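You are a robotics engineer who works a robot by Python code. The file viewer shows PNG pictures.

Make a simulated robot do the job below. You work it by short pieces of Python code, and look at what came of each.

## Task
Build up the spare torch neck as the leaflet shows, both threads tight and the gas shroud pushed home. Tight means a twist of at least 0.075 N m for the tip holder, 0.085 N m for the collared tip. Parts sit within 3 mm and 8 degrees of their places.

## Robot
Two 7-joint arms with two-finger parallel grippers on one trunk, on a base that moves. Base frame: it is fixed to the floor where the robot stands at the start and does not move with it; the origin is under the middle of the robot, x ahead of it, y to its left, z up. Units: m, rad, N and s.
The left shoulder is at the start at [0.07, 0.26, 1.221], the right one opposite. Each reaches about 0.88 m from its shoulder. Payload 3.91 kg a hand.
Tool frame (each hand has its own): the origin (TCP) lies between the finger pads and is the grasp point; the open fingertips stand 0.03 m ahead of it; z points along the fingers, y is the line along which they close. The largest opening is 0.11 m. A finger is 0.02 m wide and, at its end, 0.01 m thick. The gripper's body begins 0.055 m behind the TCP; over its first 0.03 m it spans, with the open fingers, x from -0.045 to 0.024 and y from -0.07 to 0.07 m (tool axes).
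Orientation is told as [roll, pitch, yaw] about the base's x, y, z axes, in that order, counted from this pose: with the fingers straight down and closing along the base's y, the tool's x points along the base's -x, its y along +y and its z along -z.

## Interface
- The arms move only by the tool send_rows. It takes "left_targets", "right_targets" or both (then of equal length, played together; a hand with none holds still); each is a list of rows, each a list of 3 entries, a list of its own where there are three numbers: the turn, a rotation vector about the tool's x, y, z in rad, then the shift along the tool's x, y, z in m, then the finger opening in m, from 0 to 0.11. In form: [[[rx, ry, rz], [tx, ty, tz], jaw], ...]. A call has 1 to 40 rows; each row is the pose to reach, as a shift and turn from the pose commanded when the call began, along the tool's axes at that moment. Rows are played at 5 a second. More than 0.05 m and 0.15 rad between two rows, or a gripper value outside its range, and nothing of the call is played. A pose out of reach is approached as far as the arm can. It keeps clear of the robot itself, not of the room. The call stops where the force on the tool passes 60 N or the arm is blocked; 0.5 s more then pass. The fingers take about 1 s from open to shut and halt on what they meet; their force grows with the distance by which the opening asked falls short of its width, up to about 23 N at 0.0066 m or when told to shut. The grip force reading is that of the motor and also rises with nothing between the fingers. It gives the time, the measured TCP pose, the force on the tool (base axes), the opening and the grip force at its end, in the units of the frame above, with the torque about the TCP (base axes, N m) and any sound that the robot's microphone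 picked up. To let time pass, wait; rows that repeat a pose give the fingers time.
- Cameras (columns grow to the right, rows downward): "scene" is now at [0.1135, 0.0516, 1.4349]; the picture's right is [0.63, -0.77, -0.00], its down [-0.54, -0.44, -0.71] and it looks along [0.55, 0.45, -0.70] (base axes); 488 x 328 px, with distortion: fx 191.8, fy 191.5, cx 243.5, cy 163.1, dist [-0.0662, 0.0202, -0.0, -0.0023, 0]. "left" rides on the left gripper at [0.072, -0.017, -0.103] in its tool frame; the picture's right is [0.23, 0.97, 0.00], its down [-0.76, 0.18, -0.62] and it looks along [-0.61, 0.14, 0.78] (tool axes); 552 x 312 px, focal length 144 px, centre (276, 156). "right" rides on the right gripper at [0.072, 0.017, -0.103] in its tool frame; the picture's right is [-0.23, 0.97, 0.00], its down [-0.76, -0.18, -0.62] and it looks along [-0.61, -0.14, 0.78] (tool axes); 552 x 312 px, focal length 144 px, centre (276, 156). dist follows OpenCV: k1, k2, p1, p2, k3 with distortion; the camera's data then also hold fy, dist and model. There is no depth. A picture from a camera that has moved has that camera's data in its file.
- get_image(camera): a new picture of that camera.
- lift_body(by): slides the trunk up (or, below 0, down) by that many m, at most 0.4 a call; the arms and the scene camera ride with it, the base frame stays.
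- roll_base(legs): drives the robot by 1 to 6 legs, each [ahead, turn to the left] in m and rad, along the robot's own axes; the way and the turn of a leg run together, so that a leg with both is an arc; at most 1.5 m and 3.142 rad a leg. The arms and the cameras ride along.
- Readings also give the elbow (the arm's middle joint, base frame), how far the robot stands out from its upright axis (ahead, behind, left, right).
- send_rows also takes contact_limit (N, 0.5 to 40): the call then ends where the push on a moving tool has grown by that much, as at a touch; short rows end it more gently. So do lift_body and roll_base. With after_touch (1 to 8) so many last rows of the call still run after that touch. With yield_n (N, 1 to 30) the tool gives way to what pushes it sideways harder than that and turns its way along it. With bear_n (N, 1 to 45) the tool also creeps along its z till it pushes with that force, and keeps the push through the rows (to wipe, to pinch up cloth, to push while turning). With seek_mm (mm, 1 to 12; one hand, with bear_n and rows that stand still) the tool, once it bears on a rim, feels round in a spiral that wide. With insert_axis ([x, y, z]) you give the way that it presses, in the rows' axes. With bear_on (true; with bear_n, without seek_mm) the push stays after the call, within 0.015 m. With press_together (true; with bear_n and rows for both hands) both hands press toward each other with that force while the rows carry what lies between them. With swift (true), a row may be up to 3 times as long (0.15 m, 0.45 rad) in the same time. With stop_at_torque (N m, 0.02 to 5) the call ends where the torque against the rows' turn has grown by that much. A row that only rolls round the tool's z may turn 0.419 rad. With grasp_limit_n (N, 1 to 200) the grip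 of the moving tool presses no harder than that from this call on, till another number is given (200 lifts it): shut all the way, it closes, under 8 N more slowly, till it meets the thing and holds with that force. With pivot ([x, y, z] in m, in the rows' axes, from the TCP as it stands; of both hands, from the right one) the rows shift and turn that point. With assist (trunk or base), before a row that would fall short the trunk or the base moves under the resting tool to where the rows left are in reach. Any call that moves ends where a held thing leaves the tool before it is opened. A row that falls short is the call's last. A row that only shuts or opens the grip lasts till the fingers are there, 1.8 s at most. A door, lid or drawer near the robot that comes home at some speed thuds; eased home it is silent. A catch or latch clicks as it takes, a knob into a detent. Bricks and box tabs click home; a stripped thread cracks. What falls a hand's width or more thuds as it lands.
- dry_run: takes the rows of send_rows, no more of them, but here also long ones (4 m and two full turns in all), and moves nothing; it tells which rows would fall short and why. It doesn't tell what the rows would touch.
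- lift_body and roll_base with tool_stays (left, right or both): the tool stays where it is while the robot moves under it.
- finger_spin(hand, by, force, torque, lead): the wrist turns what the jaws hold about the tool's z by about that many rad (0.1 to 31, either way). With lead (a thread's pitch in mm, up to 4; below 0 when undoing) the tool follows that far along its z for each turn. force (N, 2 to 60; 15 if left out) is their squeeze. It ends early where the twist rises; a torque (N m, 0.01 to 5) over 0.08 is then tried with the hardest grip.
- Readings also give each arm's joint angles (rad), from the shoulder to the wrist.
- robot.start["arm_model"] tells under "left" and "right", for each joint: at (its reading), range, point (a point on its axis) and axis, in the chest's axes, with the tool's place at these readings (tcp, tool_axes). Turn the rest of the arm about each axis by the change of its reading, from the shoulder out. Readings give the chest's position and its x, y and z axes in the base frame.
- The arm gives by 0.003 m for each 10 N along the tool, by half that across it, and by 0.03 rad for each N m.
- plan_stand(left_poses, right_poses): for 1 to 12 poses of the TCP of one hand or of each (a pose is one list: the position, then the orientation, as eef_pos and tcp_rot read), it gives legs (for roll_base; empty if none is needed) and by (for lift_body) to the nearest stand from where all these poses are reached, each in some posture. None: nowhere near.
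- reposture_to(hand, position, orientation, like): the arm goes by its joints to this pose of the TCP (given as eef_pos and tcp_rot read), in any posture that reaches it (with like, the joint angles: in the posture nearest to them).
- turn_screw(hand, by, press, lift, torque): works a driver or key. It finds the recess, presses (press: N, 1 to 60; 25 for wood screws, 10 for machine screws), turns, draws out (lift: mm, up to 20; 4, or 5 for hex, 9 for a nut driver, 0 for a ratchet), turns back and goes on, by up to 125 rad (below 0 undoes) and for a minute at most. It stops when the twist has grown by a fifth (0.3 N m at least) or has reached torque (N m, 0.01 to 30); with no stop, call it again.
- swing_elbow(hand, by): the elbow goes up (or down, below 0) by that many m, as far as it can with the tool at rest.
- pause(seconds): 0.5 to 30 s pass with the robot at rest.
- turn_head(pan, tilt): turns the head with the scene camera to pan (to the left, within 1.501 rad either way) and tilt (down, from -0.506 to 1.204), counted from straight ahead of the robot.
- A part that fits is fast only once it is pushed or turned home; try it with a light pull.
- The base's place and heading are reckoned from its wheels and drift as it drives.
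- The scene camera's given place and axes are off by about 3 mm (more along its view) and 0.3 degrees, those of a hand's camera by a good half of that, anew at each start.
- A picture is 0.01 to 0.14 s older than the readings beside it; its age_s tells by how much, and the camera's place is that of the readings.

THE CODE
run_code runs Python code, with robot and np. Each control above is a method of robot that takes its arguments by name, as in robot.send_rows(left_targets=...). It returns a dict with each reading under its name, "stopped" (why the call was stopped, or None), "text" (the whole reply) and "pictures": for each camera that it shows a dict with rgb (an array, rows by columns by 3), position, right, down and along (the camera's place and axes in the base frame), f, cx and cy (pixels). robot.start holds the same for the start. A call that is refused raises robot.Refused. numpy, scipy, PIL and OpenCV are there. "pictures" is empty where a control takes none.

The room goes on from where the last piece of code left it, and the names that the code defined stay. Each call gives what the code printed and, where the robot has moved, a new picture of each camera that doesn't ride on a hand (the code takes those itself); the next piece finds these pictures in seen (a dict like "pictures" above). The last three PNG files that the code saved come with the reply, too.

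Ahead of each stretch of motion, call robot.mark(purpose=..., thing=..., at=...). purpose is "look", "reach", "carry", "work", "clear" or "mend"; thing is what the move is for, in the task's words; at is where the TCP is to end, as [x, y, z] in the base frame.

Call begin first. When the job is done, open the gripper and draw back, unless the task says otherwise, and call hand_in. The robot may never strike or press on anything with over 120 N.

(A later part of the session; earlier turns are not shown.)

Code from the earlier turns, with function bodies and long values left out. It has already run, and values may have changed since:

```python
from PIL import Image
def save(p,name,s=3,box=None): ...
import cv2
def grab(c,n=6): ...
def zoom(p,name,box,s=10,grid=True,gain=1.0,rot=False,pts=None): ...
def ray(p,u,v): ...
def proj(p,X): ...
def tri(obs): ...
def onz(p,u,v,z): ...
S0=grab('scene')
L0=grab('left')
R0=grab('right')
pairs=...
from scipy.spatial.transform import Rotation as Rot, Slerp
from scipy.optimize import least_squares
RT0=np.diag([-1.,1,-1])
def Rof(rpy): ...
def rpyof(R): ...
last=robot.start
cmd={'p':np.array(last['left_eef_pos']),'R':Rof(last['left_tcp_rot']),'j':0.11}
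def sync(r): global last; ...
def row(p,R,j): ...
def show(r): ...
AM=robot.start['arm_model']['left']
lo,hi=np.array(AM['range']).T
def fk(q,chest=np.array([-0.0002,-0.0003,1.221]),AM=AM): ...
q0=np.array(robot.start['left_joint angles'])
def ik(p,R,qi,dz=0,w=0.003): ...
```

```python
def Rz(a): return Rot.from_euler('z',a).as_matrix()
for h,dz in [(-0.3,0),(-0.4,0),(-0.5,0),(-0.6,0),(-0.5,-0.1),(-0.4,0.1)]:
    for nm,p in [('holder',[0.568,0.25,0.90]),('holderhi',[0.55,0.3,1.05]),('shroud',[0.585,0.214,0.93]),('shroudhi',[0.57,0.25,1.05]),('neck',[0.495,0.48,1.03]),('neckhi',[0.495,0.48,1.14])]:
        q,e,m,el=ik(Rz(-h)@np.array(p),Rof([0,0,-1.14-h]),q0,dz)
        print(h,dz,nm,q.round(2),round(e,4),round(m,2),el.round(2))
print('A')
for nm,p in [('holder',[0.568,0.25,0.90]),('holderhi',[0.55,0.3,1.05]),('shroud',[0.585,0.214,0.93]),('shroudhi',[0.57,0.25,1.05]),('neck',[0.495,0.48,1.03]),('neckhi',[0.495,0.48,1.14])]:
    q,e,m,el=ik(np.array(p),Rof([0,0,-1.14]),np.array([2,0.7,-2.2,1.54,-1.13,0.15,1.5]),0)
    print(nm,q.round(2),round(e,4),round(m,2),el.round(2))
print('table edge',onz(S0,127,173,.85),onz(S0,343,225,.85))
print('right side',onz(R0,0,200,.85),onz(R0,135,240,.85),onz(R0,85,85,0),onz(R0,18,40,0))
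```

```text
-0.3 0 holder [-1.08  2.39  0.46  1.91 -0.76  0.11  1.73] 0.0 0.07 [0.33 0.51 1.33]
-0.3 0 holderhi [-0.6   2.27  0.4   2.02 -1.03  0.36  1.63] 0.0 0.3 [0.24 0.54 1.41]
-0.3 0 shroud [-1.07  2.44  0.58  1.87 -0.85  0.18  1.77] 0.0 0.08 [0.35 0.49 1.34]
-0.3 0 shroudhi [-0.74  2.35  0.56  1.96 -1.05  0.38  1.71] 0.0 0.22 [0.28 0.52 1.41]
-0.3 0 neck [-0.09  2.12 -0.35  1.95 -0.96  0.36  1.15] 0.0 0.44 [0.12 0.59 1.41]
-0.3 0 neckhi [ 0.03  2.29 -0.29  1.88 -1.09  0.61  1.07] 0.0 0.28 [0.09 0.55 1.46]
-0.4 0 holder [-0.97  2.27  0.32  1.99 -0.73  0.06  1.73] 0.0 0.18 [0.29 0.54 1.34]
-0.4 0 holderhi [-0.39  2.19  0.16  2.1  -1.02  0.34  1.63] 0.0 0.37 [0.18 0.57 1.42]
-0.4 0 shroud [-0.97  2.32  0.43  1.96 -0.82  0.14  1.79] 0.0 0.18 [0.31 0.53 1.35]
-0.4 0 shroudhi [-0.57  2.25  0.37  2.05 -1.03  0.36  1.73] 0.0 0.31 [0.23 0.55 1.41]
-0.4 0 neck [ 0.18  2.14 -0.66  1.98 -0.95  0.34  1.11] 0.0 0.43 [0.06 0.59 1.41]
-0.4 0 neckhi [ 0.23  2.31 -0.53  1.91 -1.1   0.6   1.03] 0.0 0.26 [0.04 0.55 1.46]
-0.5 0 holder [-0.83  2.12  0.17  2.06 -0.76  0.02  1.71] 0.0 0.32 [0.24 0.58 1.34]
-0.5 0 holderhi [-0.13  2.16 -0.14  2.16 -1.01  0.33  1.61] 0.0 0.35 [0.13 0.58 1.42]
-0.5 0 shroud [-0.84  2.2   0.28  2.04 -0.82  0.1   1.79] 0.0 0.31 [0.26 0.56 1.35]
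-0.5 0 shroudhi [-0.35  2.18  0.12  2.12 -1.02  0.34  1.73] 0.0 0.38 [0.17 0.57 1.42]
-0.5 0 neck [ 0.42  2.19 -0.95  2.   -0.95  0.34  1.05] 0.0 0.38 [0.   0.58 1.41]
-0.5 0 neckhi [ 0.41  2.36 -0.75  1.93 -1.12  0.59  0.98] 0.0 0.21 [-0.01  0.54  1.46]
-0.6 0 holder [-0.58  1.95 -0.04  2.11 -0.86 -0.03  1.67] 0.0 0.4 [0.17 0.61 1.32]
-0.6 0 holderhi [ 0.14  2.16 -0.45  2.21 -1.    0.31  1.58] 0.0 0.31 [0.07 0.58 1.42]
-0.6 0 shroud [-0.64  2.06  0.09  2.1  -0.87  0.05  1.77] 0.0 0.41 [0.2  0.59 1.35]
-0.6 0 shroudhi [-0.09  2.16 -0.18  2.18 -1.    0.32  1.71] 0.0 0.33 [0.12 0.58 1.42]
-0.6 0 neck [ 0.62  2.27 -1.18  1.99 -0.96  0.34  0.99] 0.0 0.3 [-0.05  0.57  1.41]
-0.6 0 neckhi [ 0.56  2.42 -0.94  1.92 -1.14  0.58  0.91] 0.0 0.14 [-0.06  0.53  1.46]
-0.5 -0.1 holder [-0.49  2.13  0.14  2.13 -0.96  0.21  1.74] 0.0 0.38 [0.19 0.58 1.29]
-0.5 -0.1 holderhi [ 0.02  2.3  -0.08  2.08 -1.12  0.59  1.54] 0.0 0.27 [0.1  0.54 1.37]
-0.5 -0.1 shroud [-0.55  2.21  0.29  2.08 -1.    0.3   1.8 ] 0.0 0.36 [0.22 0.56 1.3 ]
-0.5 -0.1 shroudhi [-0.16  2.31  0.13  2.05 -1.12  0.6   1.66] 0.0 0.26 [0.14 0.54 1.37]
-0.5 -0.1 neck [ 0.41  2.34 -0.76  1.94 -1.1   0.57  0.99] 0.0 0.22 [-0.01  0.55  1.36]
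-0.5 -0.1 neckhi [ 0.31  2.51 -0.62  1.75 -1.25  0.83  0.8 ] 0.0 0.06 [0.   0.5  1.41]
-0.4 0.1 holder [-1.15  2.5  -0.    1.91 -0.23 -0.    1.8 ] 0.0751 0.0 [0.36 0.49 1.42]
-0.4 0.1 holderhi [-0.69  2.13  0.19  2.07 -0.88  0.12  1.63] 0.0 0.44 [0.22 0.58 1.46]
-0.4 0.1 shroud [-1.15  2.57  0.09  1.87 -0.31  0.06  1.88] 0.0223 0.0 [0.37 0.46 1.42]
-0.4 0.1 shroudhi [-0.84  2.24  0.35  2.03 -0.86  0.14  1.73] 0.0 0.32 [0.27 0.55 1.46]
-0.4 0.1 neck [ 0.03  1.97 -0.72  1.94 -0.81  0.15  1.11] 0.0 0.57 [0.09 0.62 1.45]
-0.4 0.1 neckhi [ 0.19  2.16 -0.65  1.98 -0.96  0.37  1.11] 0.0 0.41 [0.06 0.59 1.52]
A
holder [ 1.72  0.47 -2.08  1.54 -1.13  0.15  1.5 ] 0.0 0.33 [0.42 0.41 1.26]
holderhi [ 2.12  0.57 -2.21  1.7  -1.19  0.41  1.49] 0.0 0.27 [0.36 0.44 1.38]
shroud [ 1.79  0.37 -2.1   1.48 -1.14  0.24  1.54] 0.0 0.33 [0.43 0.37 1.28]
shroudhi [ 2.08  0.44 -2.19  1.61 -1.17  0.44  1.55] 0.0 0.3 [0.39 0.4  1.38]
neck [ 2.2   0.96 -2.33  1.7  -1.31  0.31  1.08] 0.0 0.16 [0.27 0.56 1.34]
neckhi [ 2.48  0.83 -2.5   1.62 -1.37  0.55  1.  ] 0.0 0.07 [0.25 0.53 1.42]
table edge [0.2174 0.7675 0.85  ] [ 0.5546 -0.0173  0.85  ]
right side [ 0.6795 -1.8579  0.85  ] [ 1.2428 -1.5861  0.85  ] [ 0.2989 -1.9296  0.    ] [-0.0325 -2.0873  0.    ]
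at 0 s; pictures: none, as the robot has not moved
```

```python
robot.mark(purpose='reach',thing='tip holder',at=[0.568,0.25,1.0])
r=robot.roll_base(legs=[[0,-0.4]]); sync(r); show(r)
YAW=-1.14
R=Rof([0,0,YAW])
rows=[row([0.568,0.25,0.99],R,.04),row([0.568,0.25,0.90],R,.04),row([0.585,0.214,0.92],R,.04),row([0.5645,0.2507,1.05],R,.04),row([0.493,0.479,1.14],R,.04),row([0.493,0.479,1.03],R,.04),row([0.493,0.479,1.03],Rof([0,0,YAW-1.5]),.04)]
print(robot.dry_run(left_targets=rows)['text'])
L1=grab('left');zoom(L1,'a.png',(0,0,552,312),2.5,grid=False)
```

```text
stopped None
time_s 2.0
left_eef_pos [0.5799, 0.2935, 1.2211]
left_tcp_rot [0.0, 0.001, -0.399]
left_force [0.1, -0.9, -0.5]
left_moment [0.02, 0.02, 0.05]
left_opening 0.1097
left_finger_force 0.2
left_joint angles [-0.229, 2.435, 0.222, 1.785, -1.229, 0.785, 2.133]
chest position [-0.0006, -0.002, 1.2215]
robot x, y, heading [-0.0007, 0.0006, -0.397]
every row is in reach
at 2 s; pictures: scene, a.png
```

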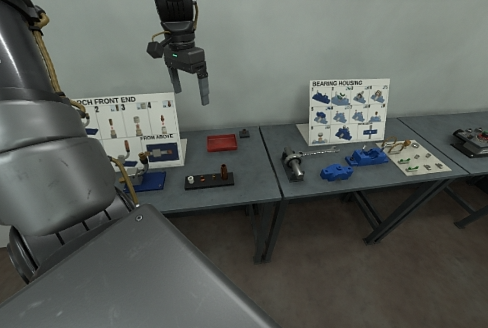

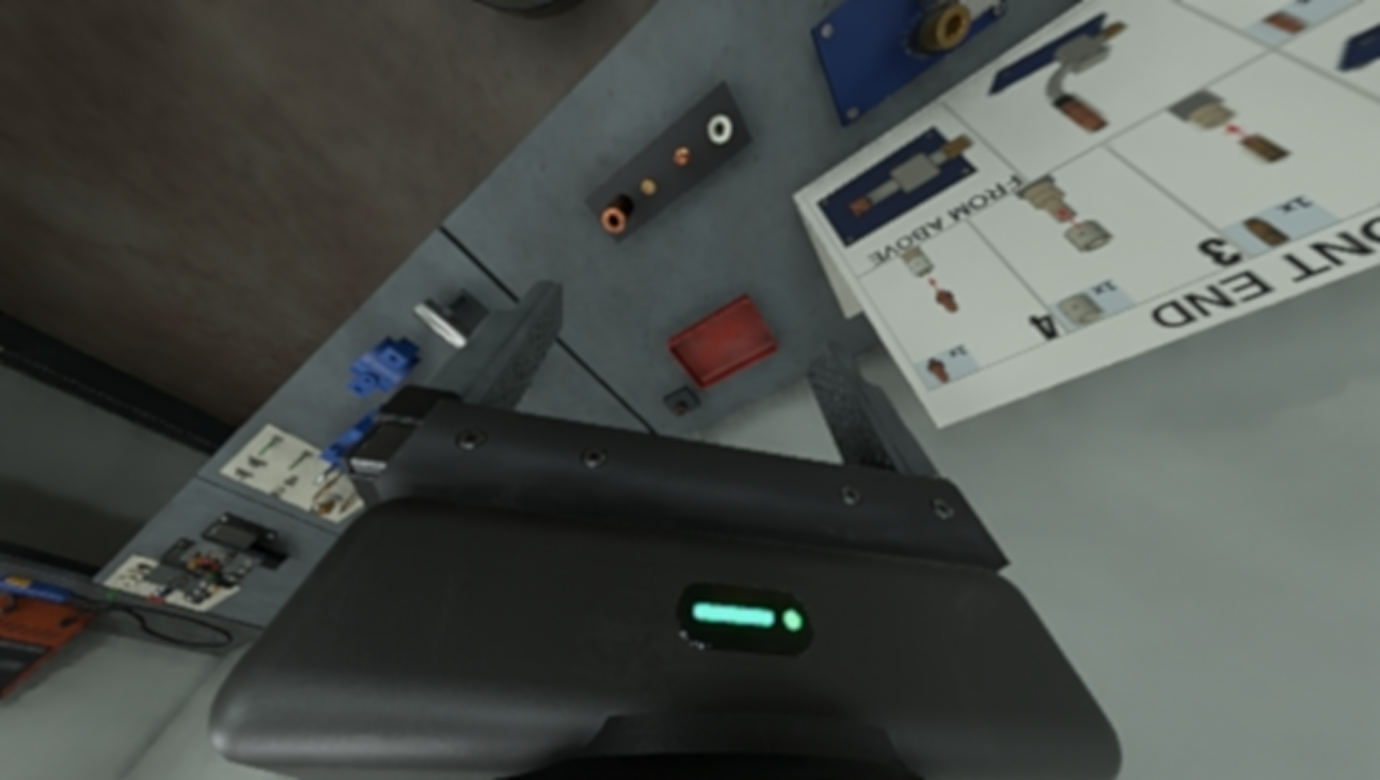

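```python
def fixc(p):
    if 'dist' not in p and p['cx']==276.0: p['cx']=275.5;p['cy']=155.5
    return p
for p in (L0,R0,L1): fixc(p)
_grab=grab
def grab(c,n=6): return fixc(_grab(c,n))
def plane(p,O,ex,ey,w,h,res,name=None,gain=1.3):
    xs=np.arange(0,w,res);ys=np.arange(0,h,res)
    X=np.array(O)+xs[None,:,None]*np.array(ex)+ys[:,None,None]*np.array(ey)
    uv=proj(p,X.reshape(-1,3)).reshape(len(ys),len(xs),2).astype(np.float32)
    b=cv2.remap(p['rgbf'].astype(np.float32),uv[...,0],uv[...,1],cv2.INTER_CUBIC)
    b=np.clip(b*gain,0,255).astype(np.uint8)
    if name: Image.fromarray(b).save(name)
    return b
BL=np.array([0.4367,0.7922,0.8529]);TL=np.array([0.5652,0.8383,1.1167]);BR=np.array([0.6034,0.4087,0.855])
ex=(BR-BL)/np.linalg.norm(BR-BL);ey=(BL-TL)/np.linalg.norm(BL-TL)
plane(L1,TL+ex*0.08,ex,ey,0.36,0.31,0.00028,'a.png')
S1=grab('scene')
zoom(L1,'b.png',(225,0,410,105),8,gain=1.4)
zoom(S1,'c.png',(70,85,255,200),7,gain=1.4)
```

```text
at 2 s; pictures: a.png, b.png, c.png
```

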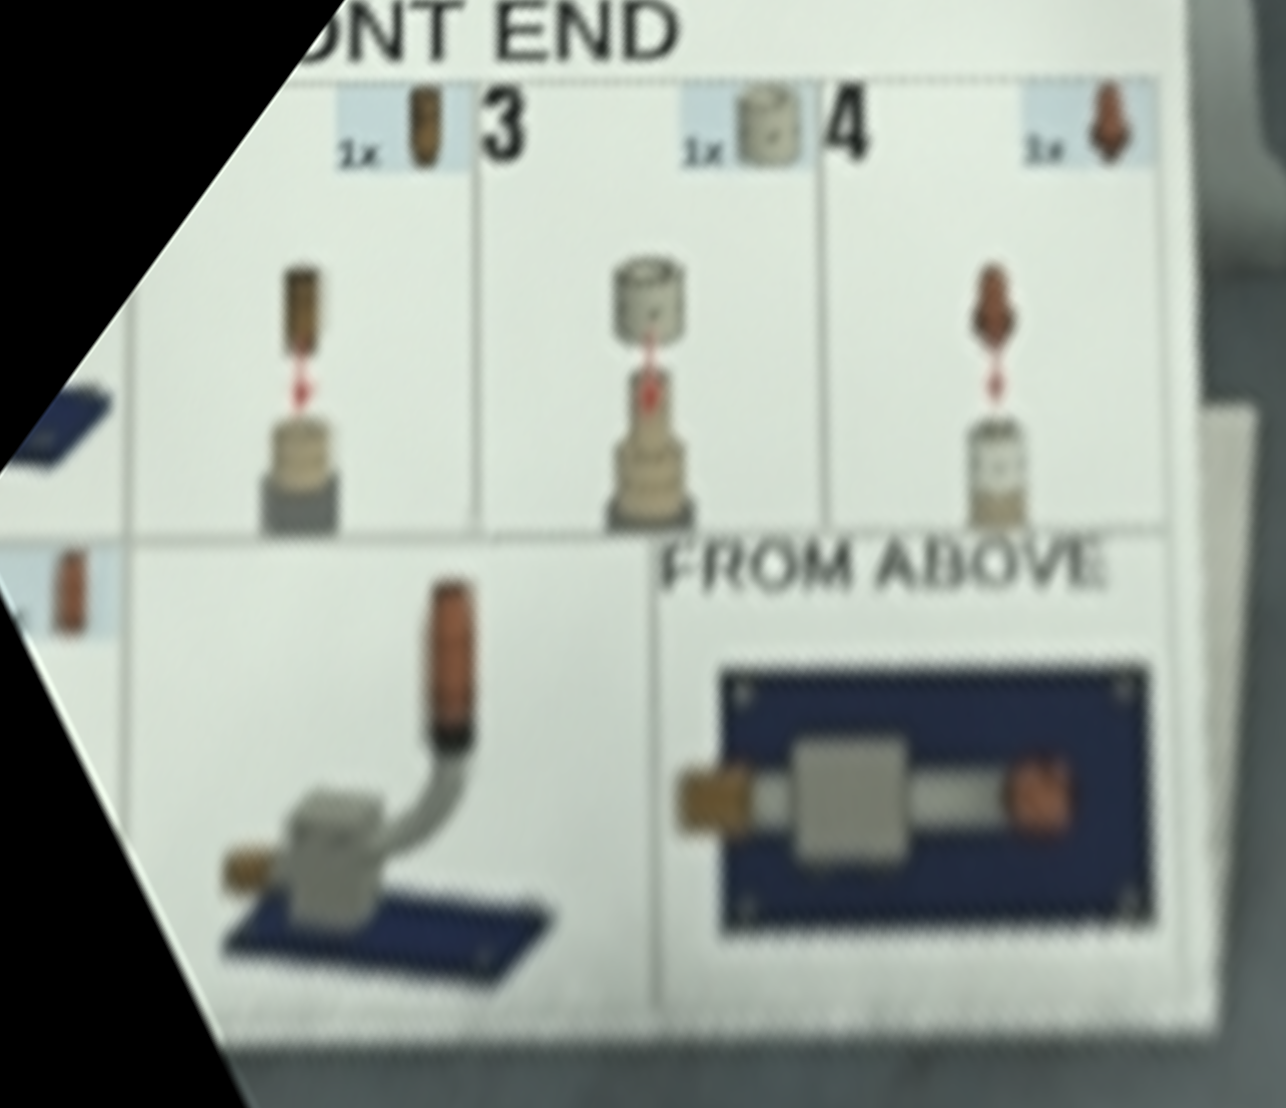

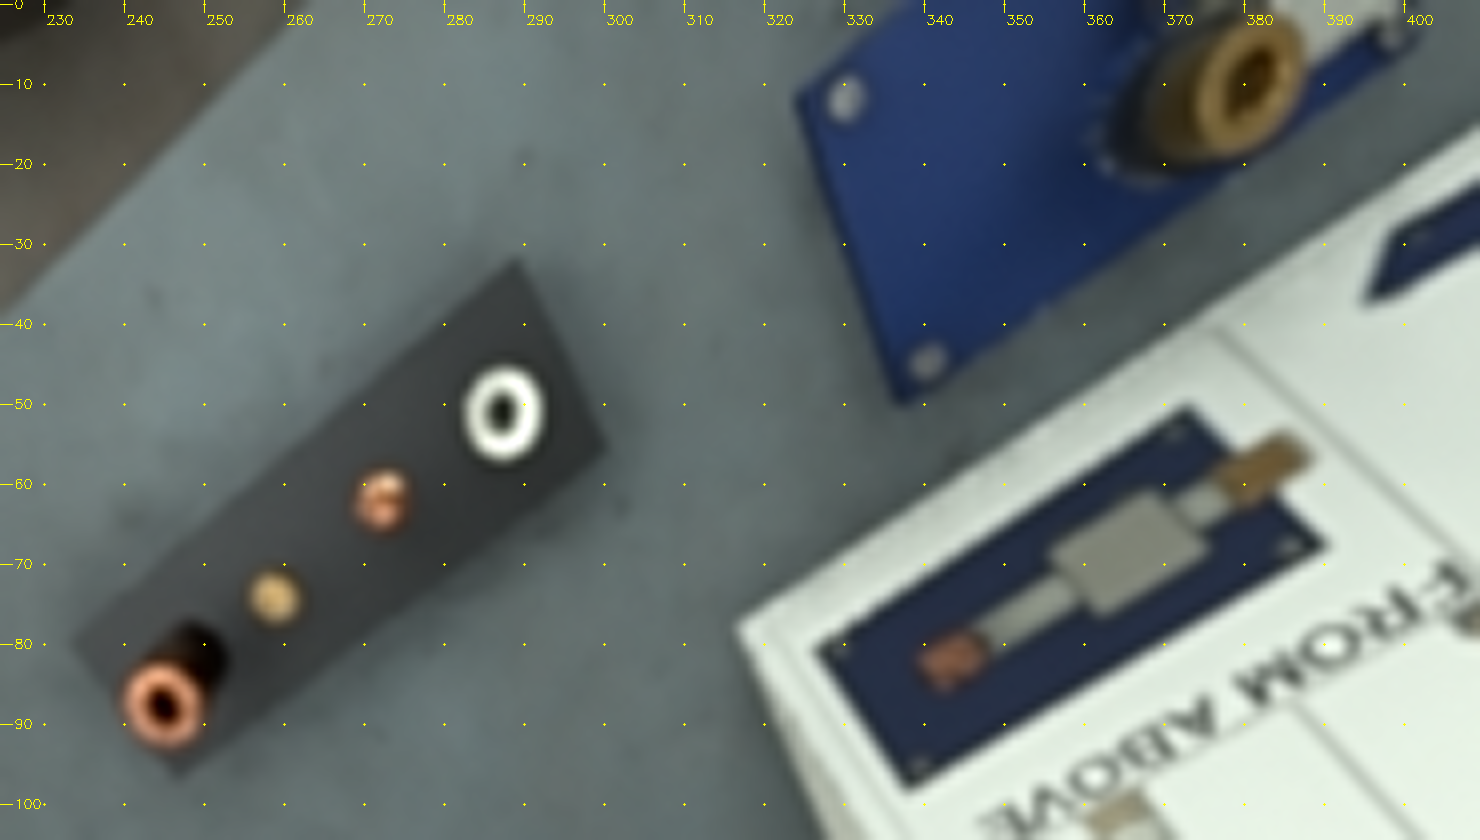

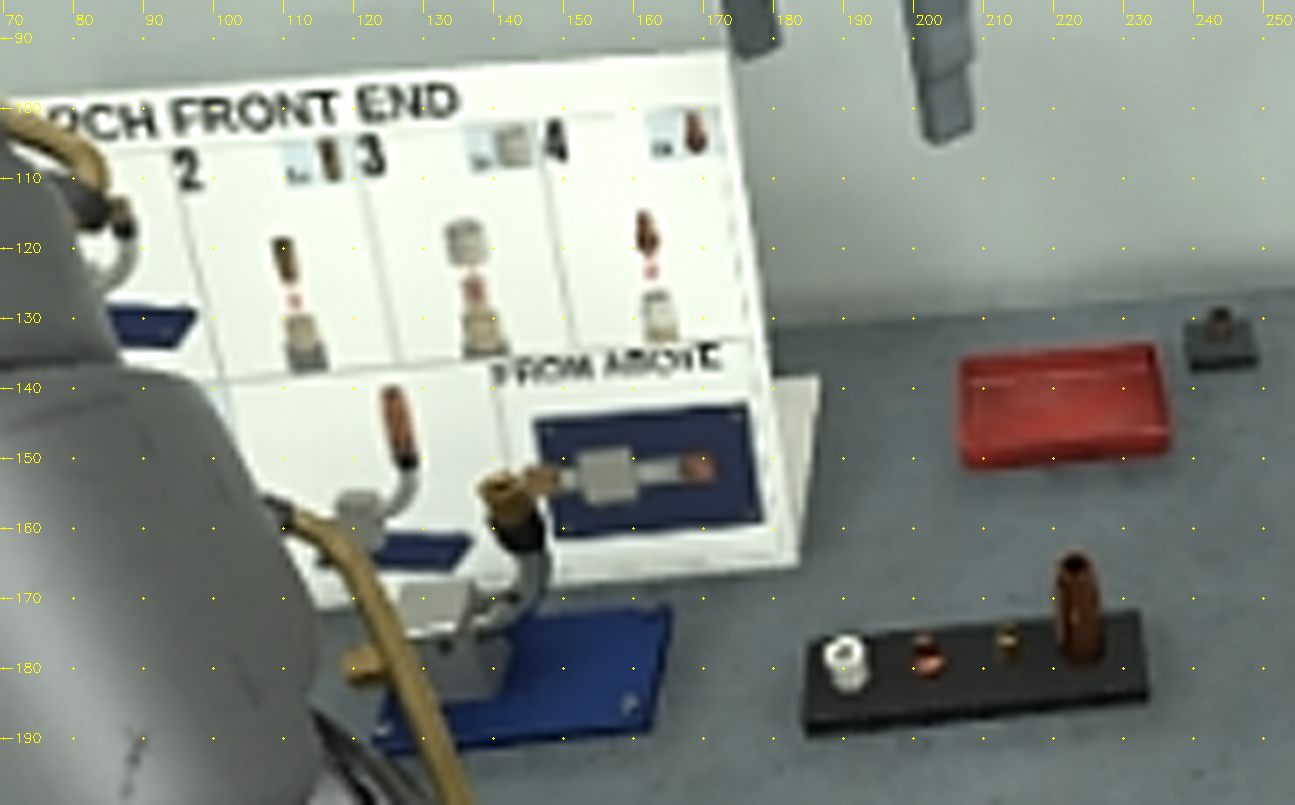

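```python
for k,a,b in [('neck',(262.1,117.4),(380.6,9.7)),('diff',(214.4,101.9),(287.3,51)),('holder',(187.4,107.7),(258.7,74.3)),('shroud',(166.6,116.4),(245,87.6)),('screw',(252.4,90),(330.2,11.8))]:
    print(k,tri([(L0,*a),(L1,*b)]))
def path_rows(way,yaw=None,j=None,v=0.2,R1=None,nmin=3,jspan=(0,1),rspan=(0,1),blend=0.04):
    """smooth path through waypoints with rounded corners and eased speed"""
    pts=[cmd['p']]+[np.array(w,float) for w in way]
    dense=[pts[0]]
    for i in range(1,len(pts)-1):
        a,b,c=pts[i-1],pts[i],pts[i+1]
        d1=min(blend,np.linalg.norm(b-a)*.5);d2=min(blend,np.linalg.norm(c-b)*.5)
        A=b+(a-b)/np.linalg.norm(a-b)*d1;C=b+(c-b)/np.linalg.norm(c-b)*d2
        for t in np.linspace(0,1,20): dense.append((1-t)**2*A+2*t*(1-t)*b+t*t*C)
    dense.append(pts[-1]);dense=np.array(dense)
    s=np.r_[0,np.cumsum(np.linalg.norm(np.diff(dense,axis=0),axis=1)+1e-12)]
    if R1 is None: R1=cmd['R'] if yaw is None else Rof([0,0,yaw])
    rv=Rot.from_matrix(cmd['R'].T@R1).as_rotvec()
    j=cmd['j'] if j is None else j
    n=int(max(nmin,np.ceil(s[-1]*1.5/(v*.2)),np.ceil(np.linalg.norm(rv)*1.55/.145/(rspan[1]-rspan[0]))))
    rows=[]
    for k in range(1,n+1):
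        t=k/n;e=3*t*t-2*t**3
        p=np.array([np.interp(e*s[-1],s,dense[:,i]) for i in range(3)])
        ej=np.clip((e-jspan[0])/(jspan[1]-jspan[0]),0,1);er=np.clip((e-rspan[0])/(rspan[1]-rspan[0]),0,1)
        rows.append(row(p,cmd['R']@Rot.from_rotvec(rv*er).as_matrix(),cmd['j']+(j-cmd['j'])*ej))
    return rows,pts[-1],R1,j
def go(way,yaw=None,j=None,v=0.2,R1=None,nmin=3,jspan=(0,1),rspan=(0,1),blend=0.04,**kw):
    global last
    rows,p,R1,j=path_rows(way,yaw,j,v,R1,nmin,jspan,rspan,blend)
    r=robot.send_rows(left_targets=rows,**kw)
    last=r;cmd['j']=j
    if r['stopped']: sync(r)
    else: cmd['p']=p;cmd['R']=R1
    show(r);return r
robot.mark(purpose='reach',thing='tip holder',at=[0.568,0.251,0.985])
r=go([[0.568,0.251,0.985]],YAW,0.04)
L2=grab('left');zoom(L2,'a.png',(0,0,552,312),2.5,grid=False)
zoom(L2,'b.png',(210,0,350,160),7,gain=1.4)
```

```text
neck (array([0.4966, 0.4797, 0.9966]), [5.119969385934767e-05, 5.119969385944598e-05])
diff (array([0.5313, 0.3317, 0.8838]), [0.00037912186415874213, 0.0003791218641586837])
holder (array([0.5692, 0.2493, 0.8824]), [0.00033368375790355023, 0.00033368375790347586])
shroud (array([0.5849, 0.2139, 0.932 ]), [0.00024510107546463265, 0.00024510107546465705])
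screw (array([0.4769, 0.4372, 0.8659]), [0.00031850199451674945, 0.00031850199451678506])
stopped None
time_s 4.8
left_eef_pos [0.5687, 0.2531, 0.9848]
left_tcp_rot [-0.001, -0.001, -1.139]
left_force [0.1, -0.3, 0.0]
left_moment [-0.01, -0.02, 0.0]
left_opening 0.0389
left_finger_force 0.0
left_joint angles [-0.703, 2.281, 0.265, 2.056, -0.84, 0.222, 1.749]
chest position [-0.0002, -0.0003, 1.222]
robot x, y, heading [-0.0007, 0.0006, -0.397]
>> left joints allow a turn about the tool's z of: [4.712, -1.222]
at 5 s; pictures: scene, a.png, b.png
```

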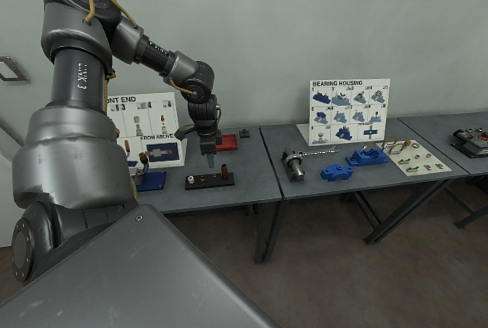

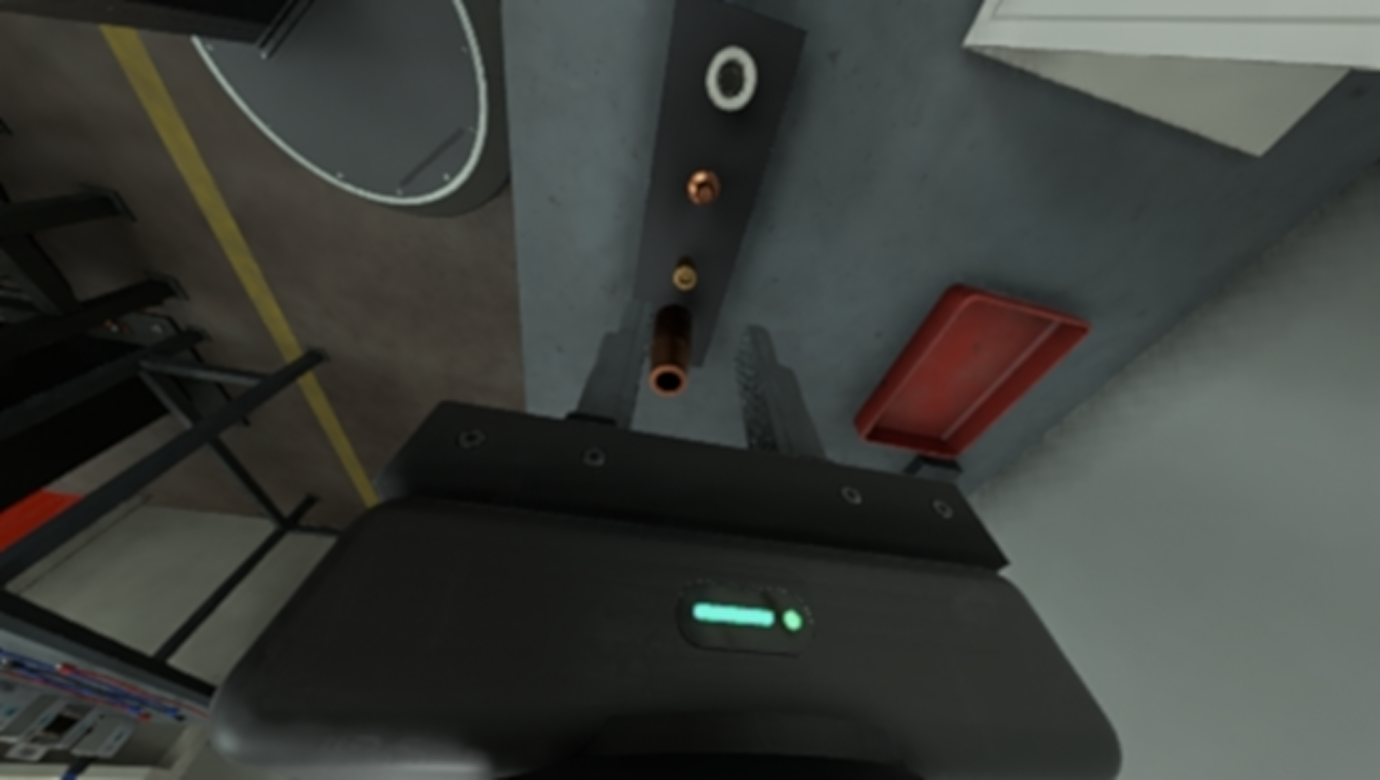

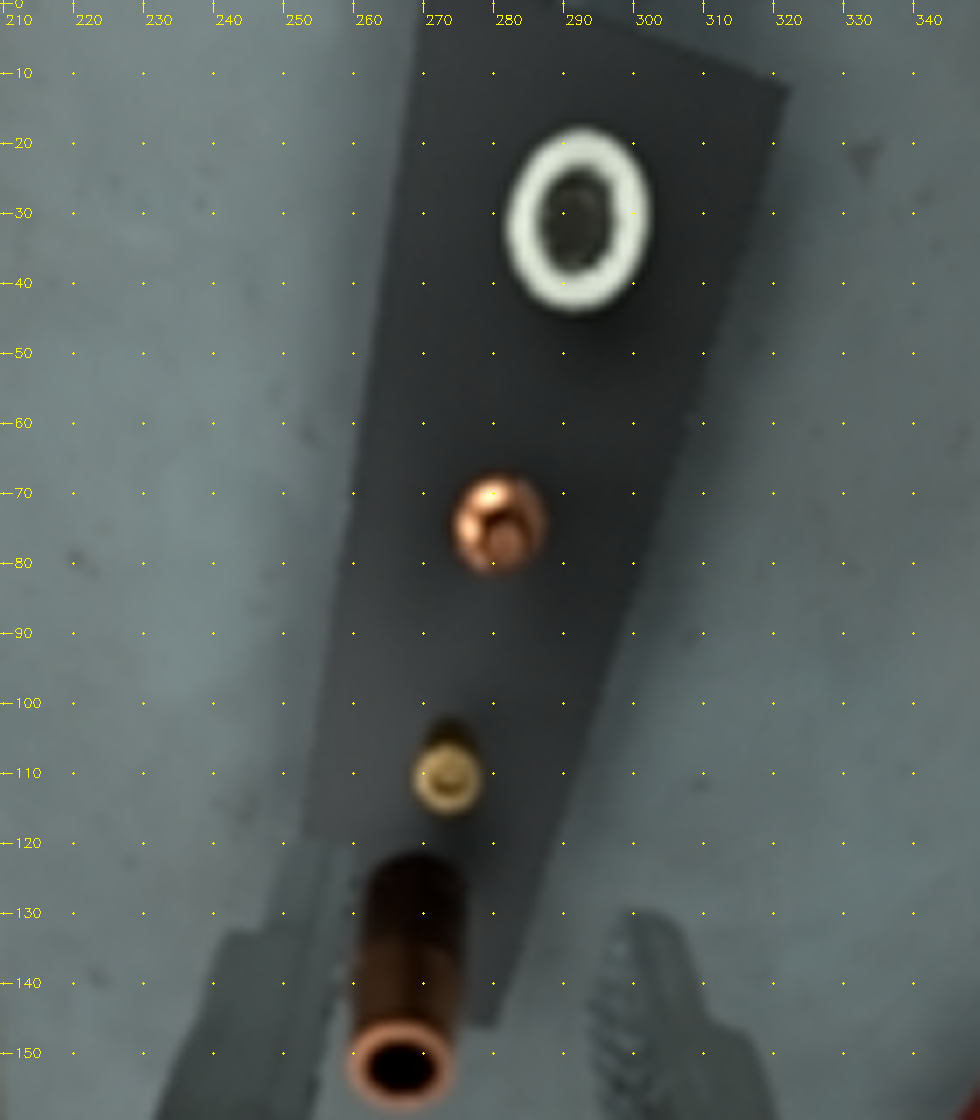

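```python
print(robot.get_image(camera='left').keys())
def camR(p): return np.stack([p['right'],p['down'],p['along']],1)
Rs=Rof(robot.start['left_tcp_rot'])
print(Rs.T@(L0['position']-robot.start['left_eef_pos']),'\n',Rs.T@camR(L0))
Rs=Rof(last['left_tcp_rot'])
print(Rs.T@(L2['position']-last['left_eef_pos']),'\n',Rs.T@camR(L2))
from scipy.ndimage import map_coordinates
def samp(p,X,ch=None):
    uv=proj(p,X.reshape(-1,3))
    im=p['rgbf']@np.array(ch if ch is not None else [1/3,1/3,1/3])
    return map_coordinates(im,[uv[:,1],uv[:,0]],order=3,mode='nearest').reshape(X.shape[:-1])
def circ(p,c,r,sign=-1,w=0.002,ch=None,ang=(0,360),fixr=False,it=3):
    c=np.array(c,float)
    for _ in range(it):
        th=np.radians(np.arange(ang[0],ang[1],6.));rr=np.linspace(r-w,r+w,81)
        D=np.stack([np.cos(th),np.sin(th),0*th],1)
        I=samp(p,c+D[:,None,:]*rr[None,:,None],ch)
        g=sign*np.gradient(I,axis=1)
        gm=g.max(1,keepdims=True)
        ww=np.clip(g-0.5*gm,0,None)
        re=(ww*rr).sum(1)/(ww.sum(1)+1e-12);ok=gm[:,0]>0.25*np.median(gm)
        E=(c+D*re[:,None])[ok]
        s=least_squares(lambda x:np.linalg.norm(E[:,:2]-x[:2],axis=1)-(r if fixr else x[2]),[c[0],c[1],r],loss='soft_l1',f_scale=0.0002,x_scale=0.001,gtol=1e-14)
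        c[:2]=s.x[:2]
        if not fixr: r=s.x[2]
    return c,r,float(np.std(s.fun)),proj(p,c)[0]
F={}
for nm,z,r0,obs in [('diff',0.8838,0.0105,[(L0,214.4,101.9),(L1,287.3,51),(L2,292,31)]),('holder',0.8824,0.006,[(L1,258.7,74.3),(L2,273.5,110.8)]),('shroud',0.932,0.01,[(L1,245,87.6),(L2,266.8,151.7)]),('tip',0.868,0.0085,[(L1,272.2,62),(L2,281,74.5)])]:
    O=[]
    for p,u,v in obs:
        c,rr,sd,uv=circ(p,onz(p,u,v,z),r0,w=0.003,ch=[1,0,0])
        print(nm,c,round(rr,4),round(sd,5),uv);O.append((p,*uv))
    F[nm]=O;print('  ->',tri(O))
zoom(L2,'a.png',(255,60,300,125),18,gain=1.8)
zoom(L2,'b.png',(220,110,340,190),11,gain=2.2)
print(proj(L2,np.array(last['left_eef_pos'])+np.array([[x,y,0.03] for x in(-.01,0,.01) for y in (-.0195,.0195)])@Rs.T))
```

```text
dict_keys(['stopped', 'text', 'taken', 'pictures'])
[ 0.0712 -0.0167 -0.1022] 
 [[ 0.2264 -0.76   -0.6092]
 [ 0.9741  0.1778  0.1402]
 [ 0.0018 -0.6252  0.7804]]
[ 0.0735 -0.0166 -0.1019] 
 [[ 0.2262 -0.7616 -0.6073]
 [ 0.9741  0.178   0.1398]
 [ 0.0017 -0.6231  0.7821]]
diff [0.5317 0.332  0.8838] 0.0116 0.00035 [214.3892 101.942 ]
diff [0.5316 0.3318 0.8838] 0.0112 0.0002 [287.4446  51.2711]
diff [0.5318 0.3296 0.8838] 0.0103 0.00015 [292.1118  31.5006]
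  -> (array([0.532 , 0.331 , 0.8818]), [0.000585623265777181, 0.0009406074844872634, 0.001259880943889313])
holder [0.569  0.2493 0.8824] 0.0066 0.00028 [258.7976  74.3238]
holder [0.5691 0.2478 0.8824] 0.0067 0.00014 [273.5165 110.8957]
  -> (array([0.5678, 0.2502, 0.8896]), [0.0002630645496964256, 0.00026306454969637634])
shroud [0.5854 0.214  0.932 ] 0.0115 0.00022 [244.9868  87.7785]
shroud [0.5856 0.2125 0.932 ] 0.0107 0.00024 [266.8599 152.2965]
  -> (array([0.5846, 0.2146, 0.935 ]), [0.00028016926519433706, 0.00028016926519423504])
tip [0.5487 0.2896 0.868 ] 0.007 0.00056 [272.1545  62.0006]
tip [0.5502 0.289  0.868 ] 0.0079 0.00071 [281.0619  74.7038]
  -> (array([0.5479, 0.2904, 0.8828]), [0.0005211146914552815, 0.0005211146914551989])
[[255.3767 137.5817]
 [290.4787 144.4845]
 [256.7566 129.4046]
 [293.2046 136.8734]
 [258.2552 120.5244]
 [296.1562 128.6323]]
at 5 s; pictures: a.png, b.png
```

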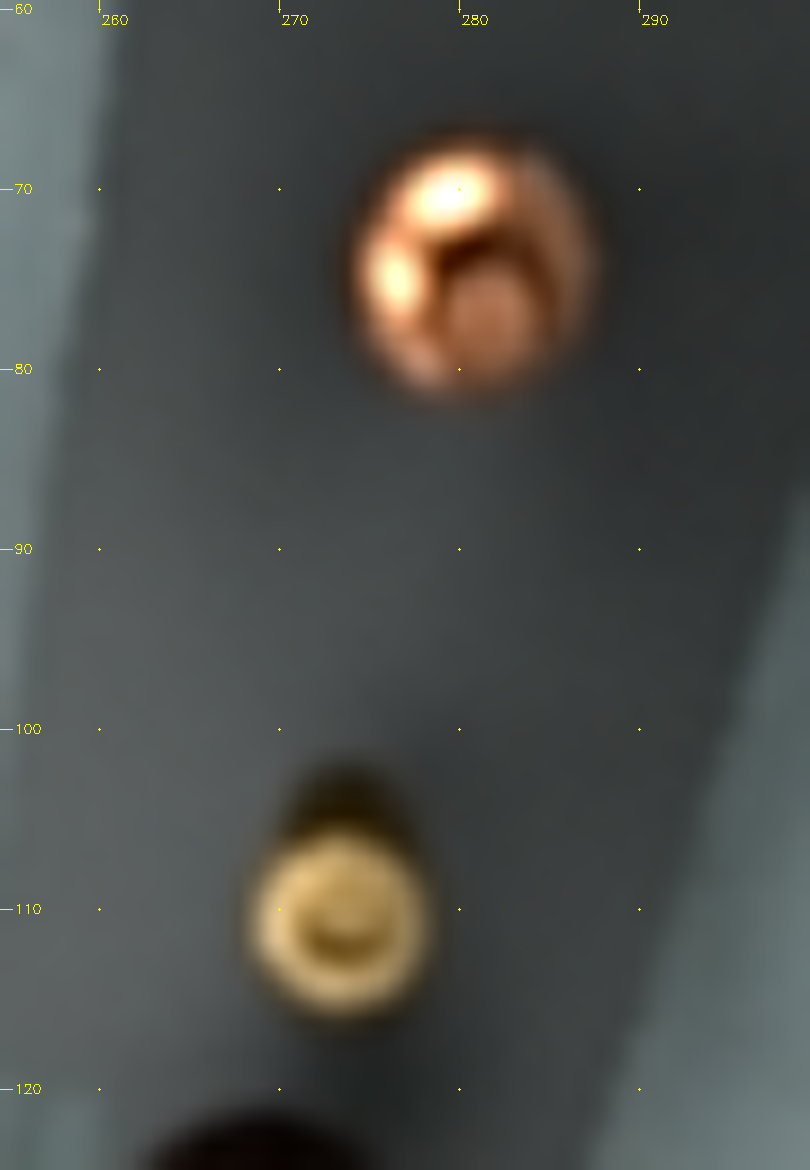

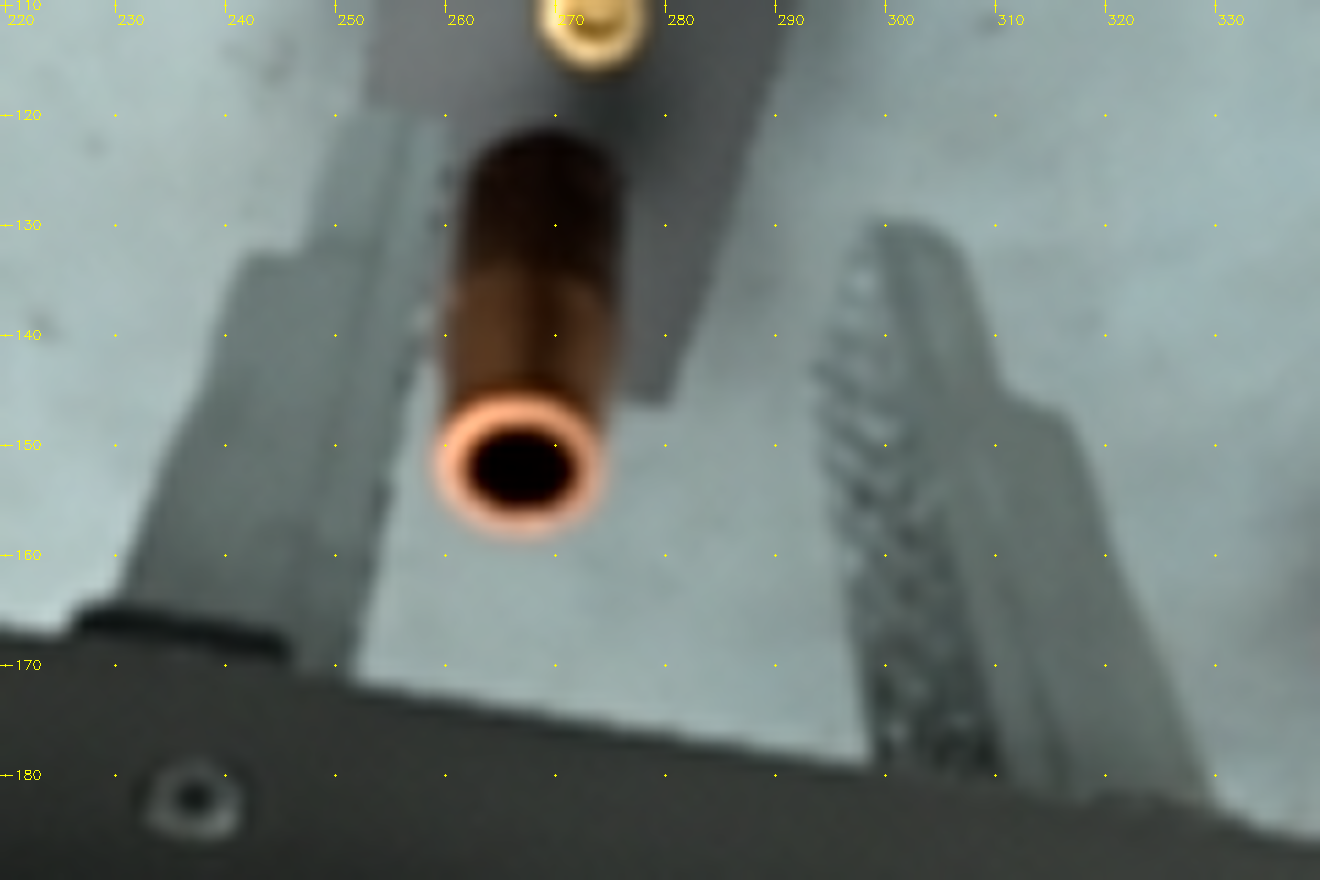

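```python
L2o=L2;L2=grab('left',8)
print(L2o['position'],L2['position'])
L1b=L1
Mp=np.array([0.0716,-0.0168,-0.1028])
_a=np.array([-0.6078,0.1408,0.7815]);_a/=np.linalg.norm(_a);_r=np.array([0.2263,0.9741,0.]);_r-=_a*(_r@_a);_r/=np.linalg.norm(_r)
MR=np.stack([_r,np.cross(_a,_r),_a],1);print(MR)
def toolpose(p):
    R=Rot.from_matrix(camR(p)).as_matrix()@MR.T
    return p['position']-R@Mp,R
for p in (L0,L1,L2):
    t,R=toolpose(p);print(t,rpyof(R))
def tcam(p,d=np.zeros(6)):
    q=dict(p);R=MR@Rot.from_rotvec(d[3:]).as_matrix()
    q['position']=Mp+d[:3];q['right'],q['down'],q['along']=R.T
    return q
def gridimg(b,O2,res,step=0.005,sg=(1,1)):
    b=b.copy();h,w=b.shape[:2]
    for ax,n in ((0,w),(1,h)):
        a,c=sorted([O2[ax],O2[ax]+sg[ax]*n*res])
        for k in range(int(np.ceil(a/step)),int(np.floor(c/step))+1):
            X=int(round((k*step-O2[ax])/res*sg[ax]))
            if ax==0: b[::8,min(X,w-1)]=(255,255,0);cv2.putText(b,'%d'%round(k*step*1000),(X+2,12),0,0.4,(255,0,0),1)
            else: b[min(X,h-1),::8]=(255,255,0);cv2.putText(b,'%d'%round(k*step*1000),(2,X-2),0,0.4,(255,0,0),1)
    return b
ims=[gridimg(plane(tcam(p),[0.01,-0.08,-0.03],[0,1,0],[0,0,1],0.16,0.07,0.00012,gain=2),(-0.08,-0.03),0.00012) for p in (L0,L1,L2)]
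for im,n in zip(ims,'abc'): Image.fromarray(im).save(n+'.png')
```

```text
[0.5229 0.313  1.0866] [0.5229 0.313  1.0866]
[[ 0.2261 -0.7612 -0.6078]
 [ 0.9741  0.1768  0.1408]
 [ 0.0003 -0.6239  0.7815]]
[0.4209 0.4954 1.2198] [-0.0001 -0.0009  0.0004]
[0.5793 0.2941 1.2218] [-0.0012  0.0014 -0.3973]
[0.5679 0.2549 0.9838] [-0.0026 -0.0004 -1.1388]
at 5 s; pictures: a.png, b.png, c.png
```

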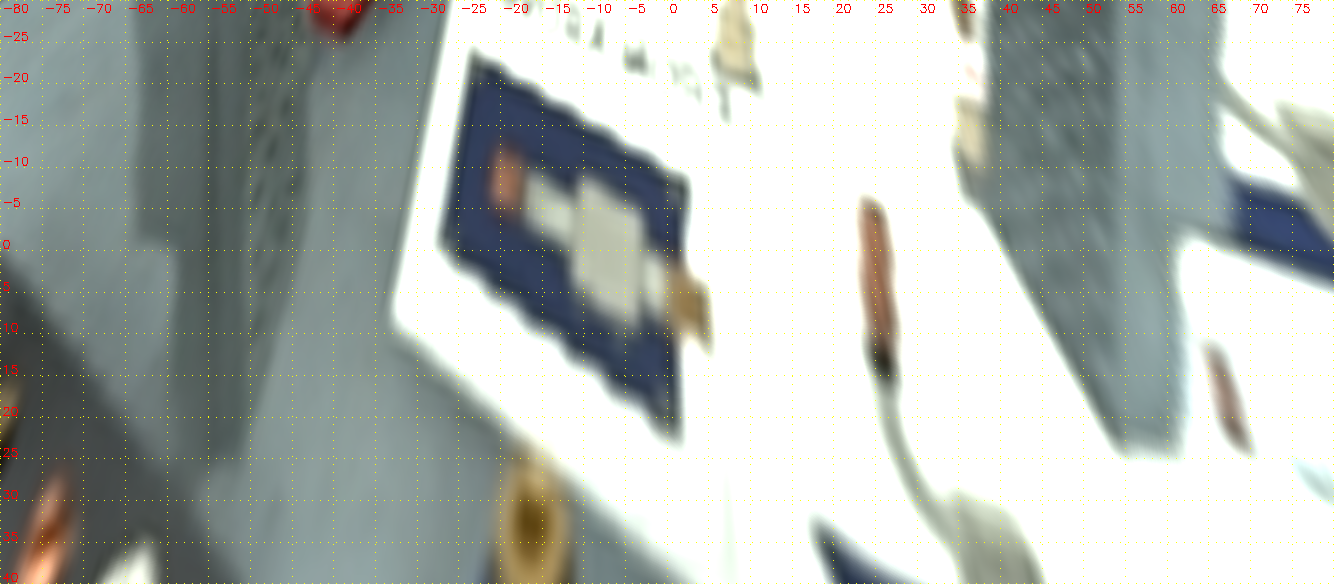

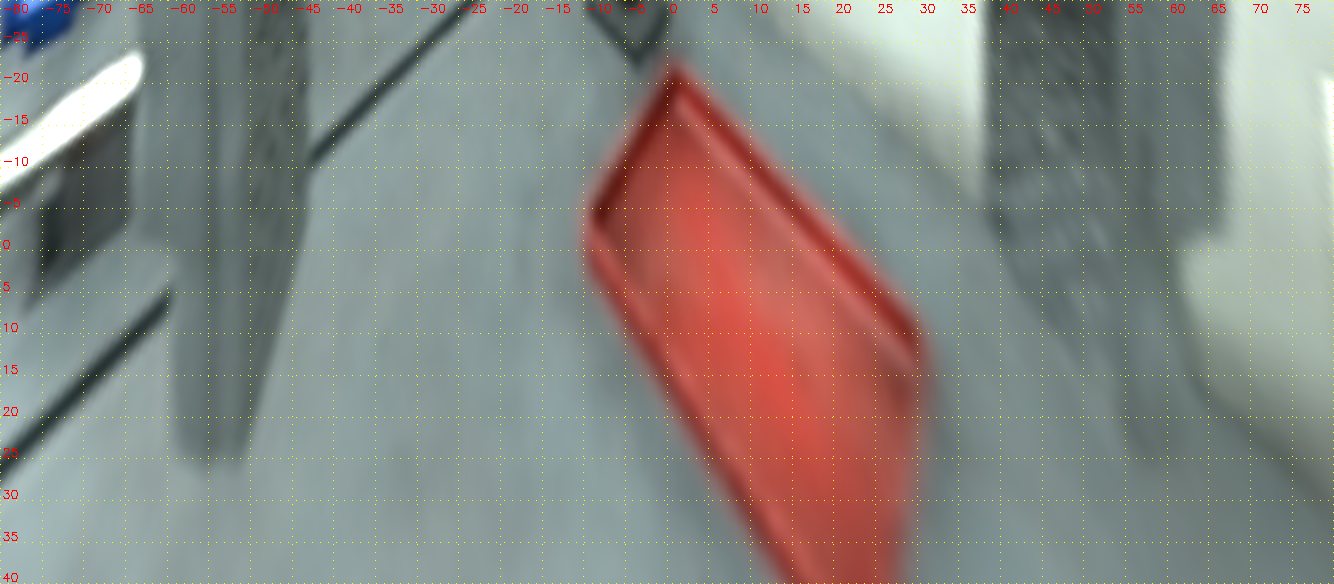

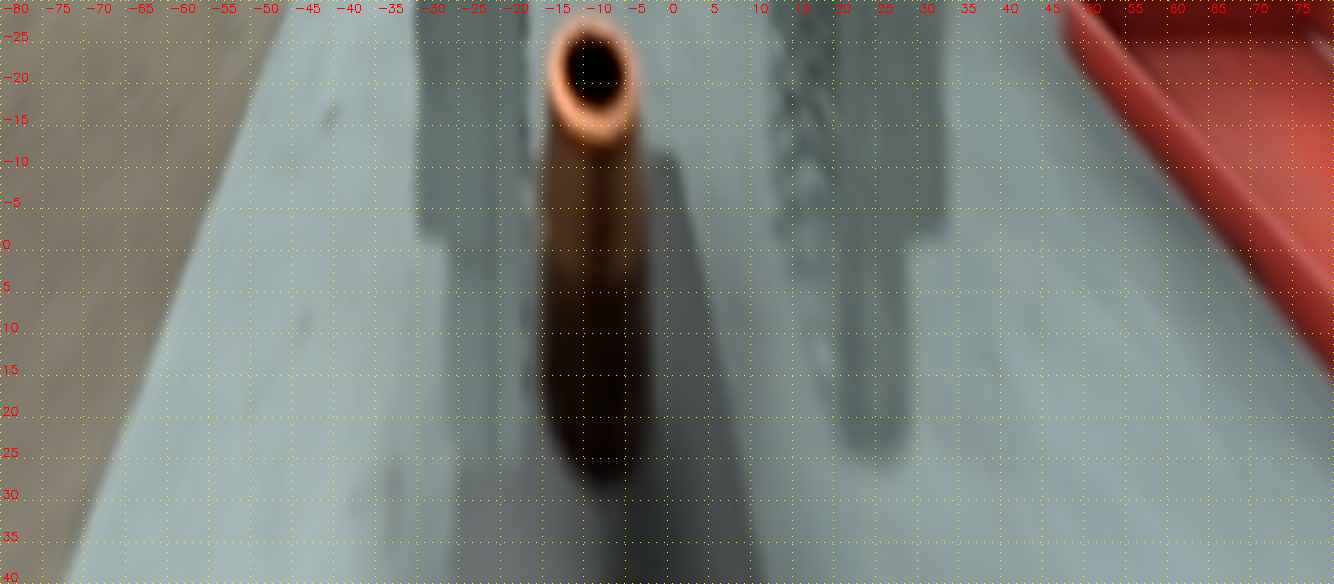

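```python
def fkr(r):
    P,R,_=fk(np.array(r['left_joint angles']),np.zeros(3));C=np.array(r['chest axes']).T
    return C@P+r['chest position'],C@R
P_,R_=fkr(last);print('fk',P_,rpyof(R_),last['chest axes'])
def prof(p,z0,z1,y0,y1,x=0.01,d=np.zeros(6)):
    ys=np.arange(y0,y1,0.00005);zs=np.linspace(z0,z1,60)
    X=np.stack(np.broadcast_arrays(x,ys[None,:],zs[:,None]),-1)
    return ys,samp(tcam(p,d),X).mean(0)
from scipy.signal import find_peaks
for nm,p in (('L0',L0),('L1',L1),('L2',L2)):
    for z0,z1 in((-0.024,-0.012),(0.006,0.02)):
        ys,I=prof(p,z0,z1,-0.07,0.07);g=np.gradient(I)*20
        pk,_=find_peaks(abs(g),height=2.5)
        print(nm,z0,[(round(ys[k]*1000,2),round(g[k])) for k in pk if (abs(ys[k])>0.034)==(nm!='L2') and abs(ys[k])>0.01])
def cal(p,d,pose=None):
    t,R=toolpose(p) if pose is None else pose
    q=dict(p);C=R@MR@Rot.from_rotvec(d[3:]).as_matrix()
    q['position']=t+R@(Mp+d[:3]);q['right'],q['down'],q['along']=C.T
    return q
d=np.array([0.0026,-0.0026,-0.0008,0,0,0])
F['holder'].insert(0,(L0,187.4,107.7));F['shroud'].insert(0,(L0,166.6,116.4))
for dd in (d*0,d):
  for k in ('diff','holder','shroud'):
    print(k,tri([(cal(p,dd),u,v) for p,u,v in F[k]]))
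```

```text
fk [0.5678 0.2521 0.9859] [-0.001  -0.0019 -1.14  ] [[0.9219, -0.3874, 0.0], [0.3874, 0.9219, -0.0003], [0.0001, 0.0003, 1.0]]
L0 -0.024 [(np.float64(-63.35), -13), (np.float64(-55.2), -7), (np.float64(-53.8), 6), (np.float64(-45.3), 3), (np.float64(-43.0), 8), (np.float64(34.3), -20), (np.float64(36.55), 3), (np.float64(38.2), -37), (np.float64(47.75), -3), (np.float64(49.4), 3), (np.float64(51.15), -3), (np.float64(53.95), 12), (np.float64(58.15), 3), (np.float64(66.75), 27)]
L0 0.006 [(np.float64(-68.95), 3), (np.float64(-67.1), 3), (np.float64(-59.4), -8), (np.float64(-55.15), -3), (np.float64(-53.7), 3), (np.float64(-50.7), 7), (np.float64(-47.85), 7), (np.float64(45.0), -12), (np.float64(46.6), -13), (np.float64(48.9), -13), (np.float64(53.9), 6), (np.float64(62.2), 29), (np.float64(65.25), -18), (np.float64(68.2), 18)]
L1 -0.024 [(np.float64(-67.1), -4), (np.float64(-65.95), -5), (np.float64(-63.1), -25), (np.float64(-55.3), -7), (np.float64(-53.75), 8), (np.float64(-50.9), -7), (np.float64(-43.05), 18), (np.float64(-41.3), -4), (np.float64(35.75), 5), (np.float64(38.0), -31), (np.float64(47.45), -3), (np.float64(54.2), 6), (np.float64(58.45), 3), (np.float64(66.75), 22)]
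L1 0.006 [(np.float64(-61.2), 3), (np.float64(-59.0), -7), (np.float64(-55.5), -4), (np.float64(-53.75), 4), (np.float64(-51.15), -5), (np.float64(-48.2), 7), (np.float64(-47.05), 7), (np.float64(53.4), -3), (np.float64(64.05), 3)]
L2 -0.024 [(np.float64(-29.95), -22), (np.float64(-21.6), -3), (np.float64(-20.35), 3), (np.float64(-18.0), -4), (np.float64(-16.65), 21), (np.float64(-14.7), -12), (np.float64(-13.5), 4), (np.float64(-12.0), -22), (np.float64(12.15), -10), (np.float64(14.05), -5), (np.float64(17.15), -3), (np.float64(20.7), 4), (np.float64(33.3), 13)]
L2 0.006 [(np.float64(-26.65), -8), (np.float64(-21.8), -4), (np.float64(-20.15), 4), (np.float64(-17.45), -9), (np.float64(-15.0), -18), (np.float64(12.1), 3), (np.float64(20.55), -7), (np.float64(23.6), 4), (np.float64(29.15), 11)]
diff (array([0.532 , 0.331 , 0.8819]), [0.000610786741975639, 0.0009390900192995669, 0.001268938571686129])
holder (array([0.569 , 0.2491, 0.883 ]), [0.0007556066727211005, 0.00036881695795066264, 0.0010705557559185738])
shroud (array([0.585 , 0.2137, 0.9326]), [0.0006304968700005446, 0.00047163035151719335, 0.0007443952091389846])
diff (array([0.5281, 0.3304, 0.8874]), [0.00012087967027439457, 0.00016557834133475882, 0.0002689589030377413])
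holder (array([0.5652, 0.2489, 0.8859]), [0.0004530416940195441, 0.0005703672757548314, 0.0009821991871081634])
shroud (array([0.5821, 0.2125, 0.9328]), [0.0011004533498958267, 4.956568163869341e-05, 0.001060009190454539])
at 5 s; pictures: none, as the robot has not moved
```

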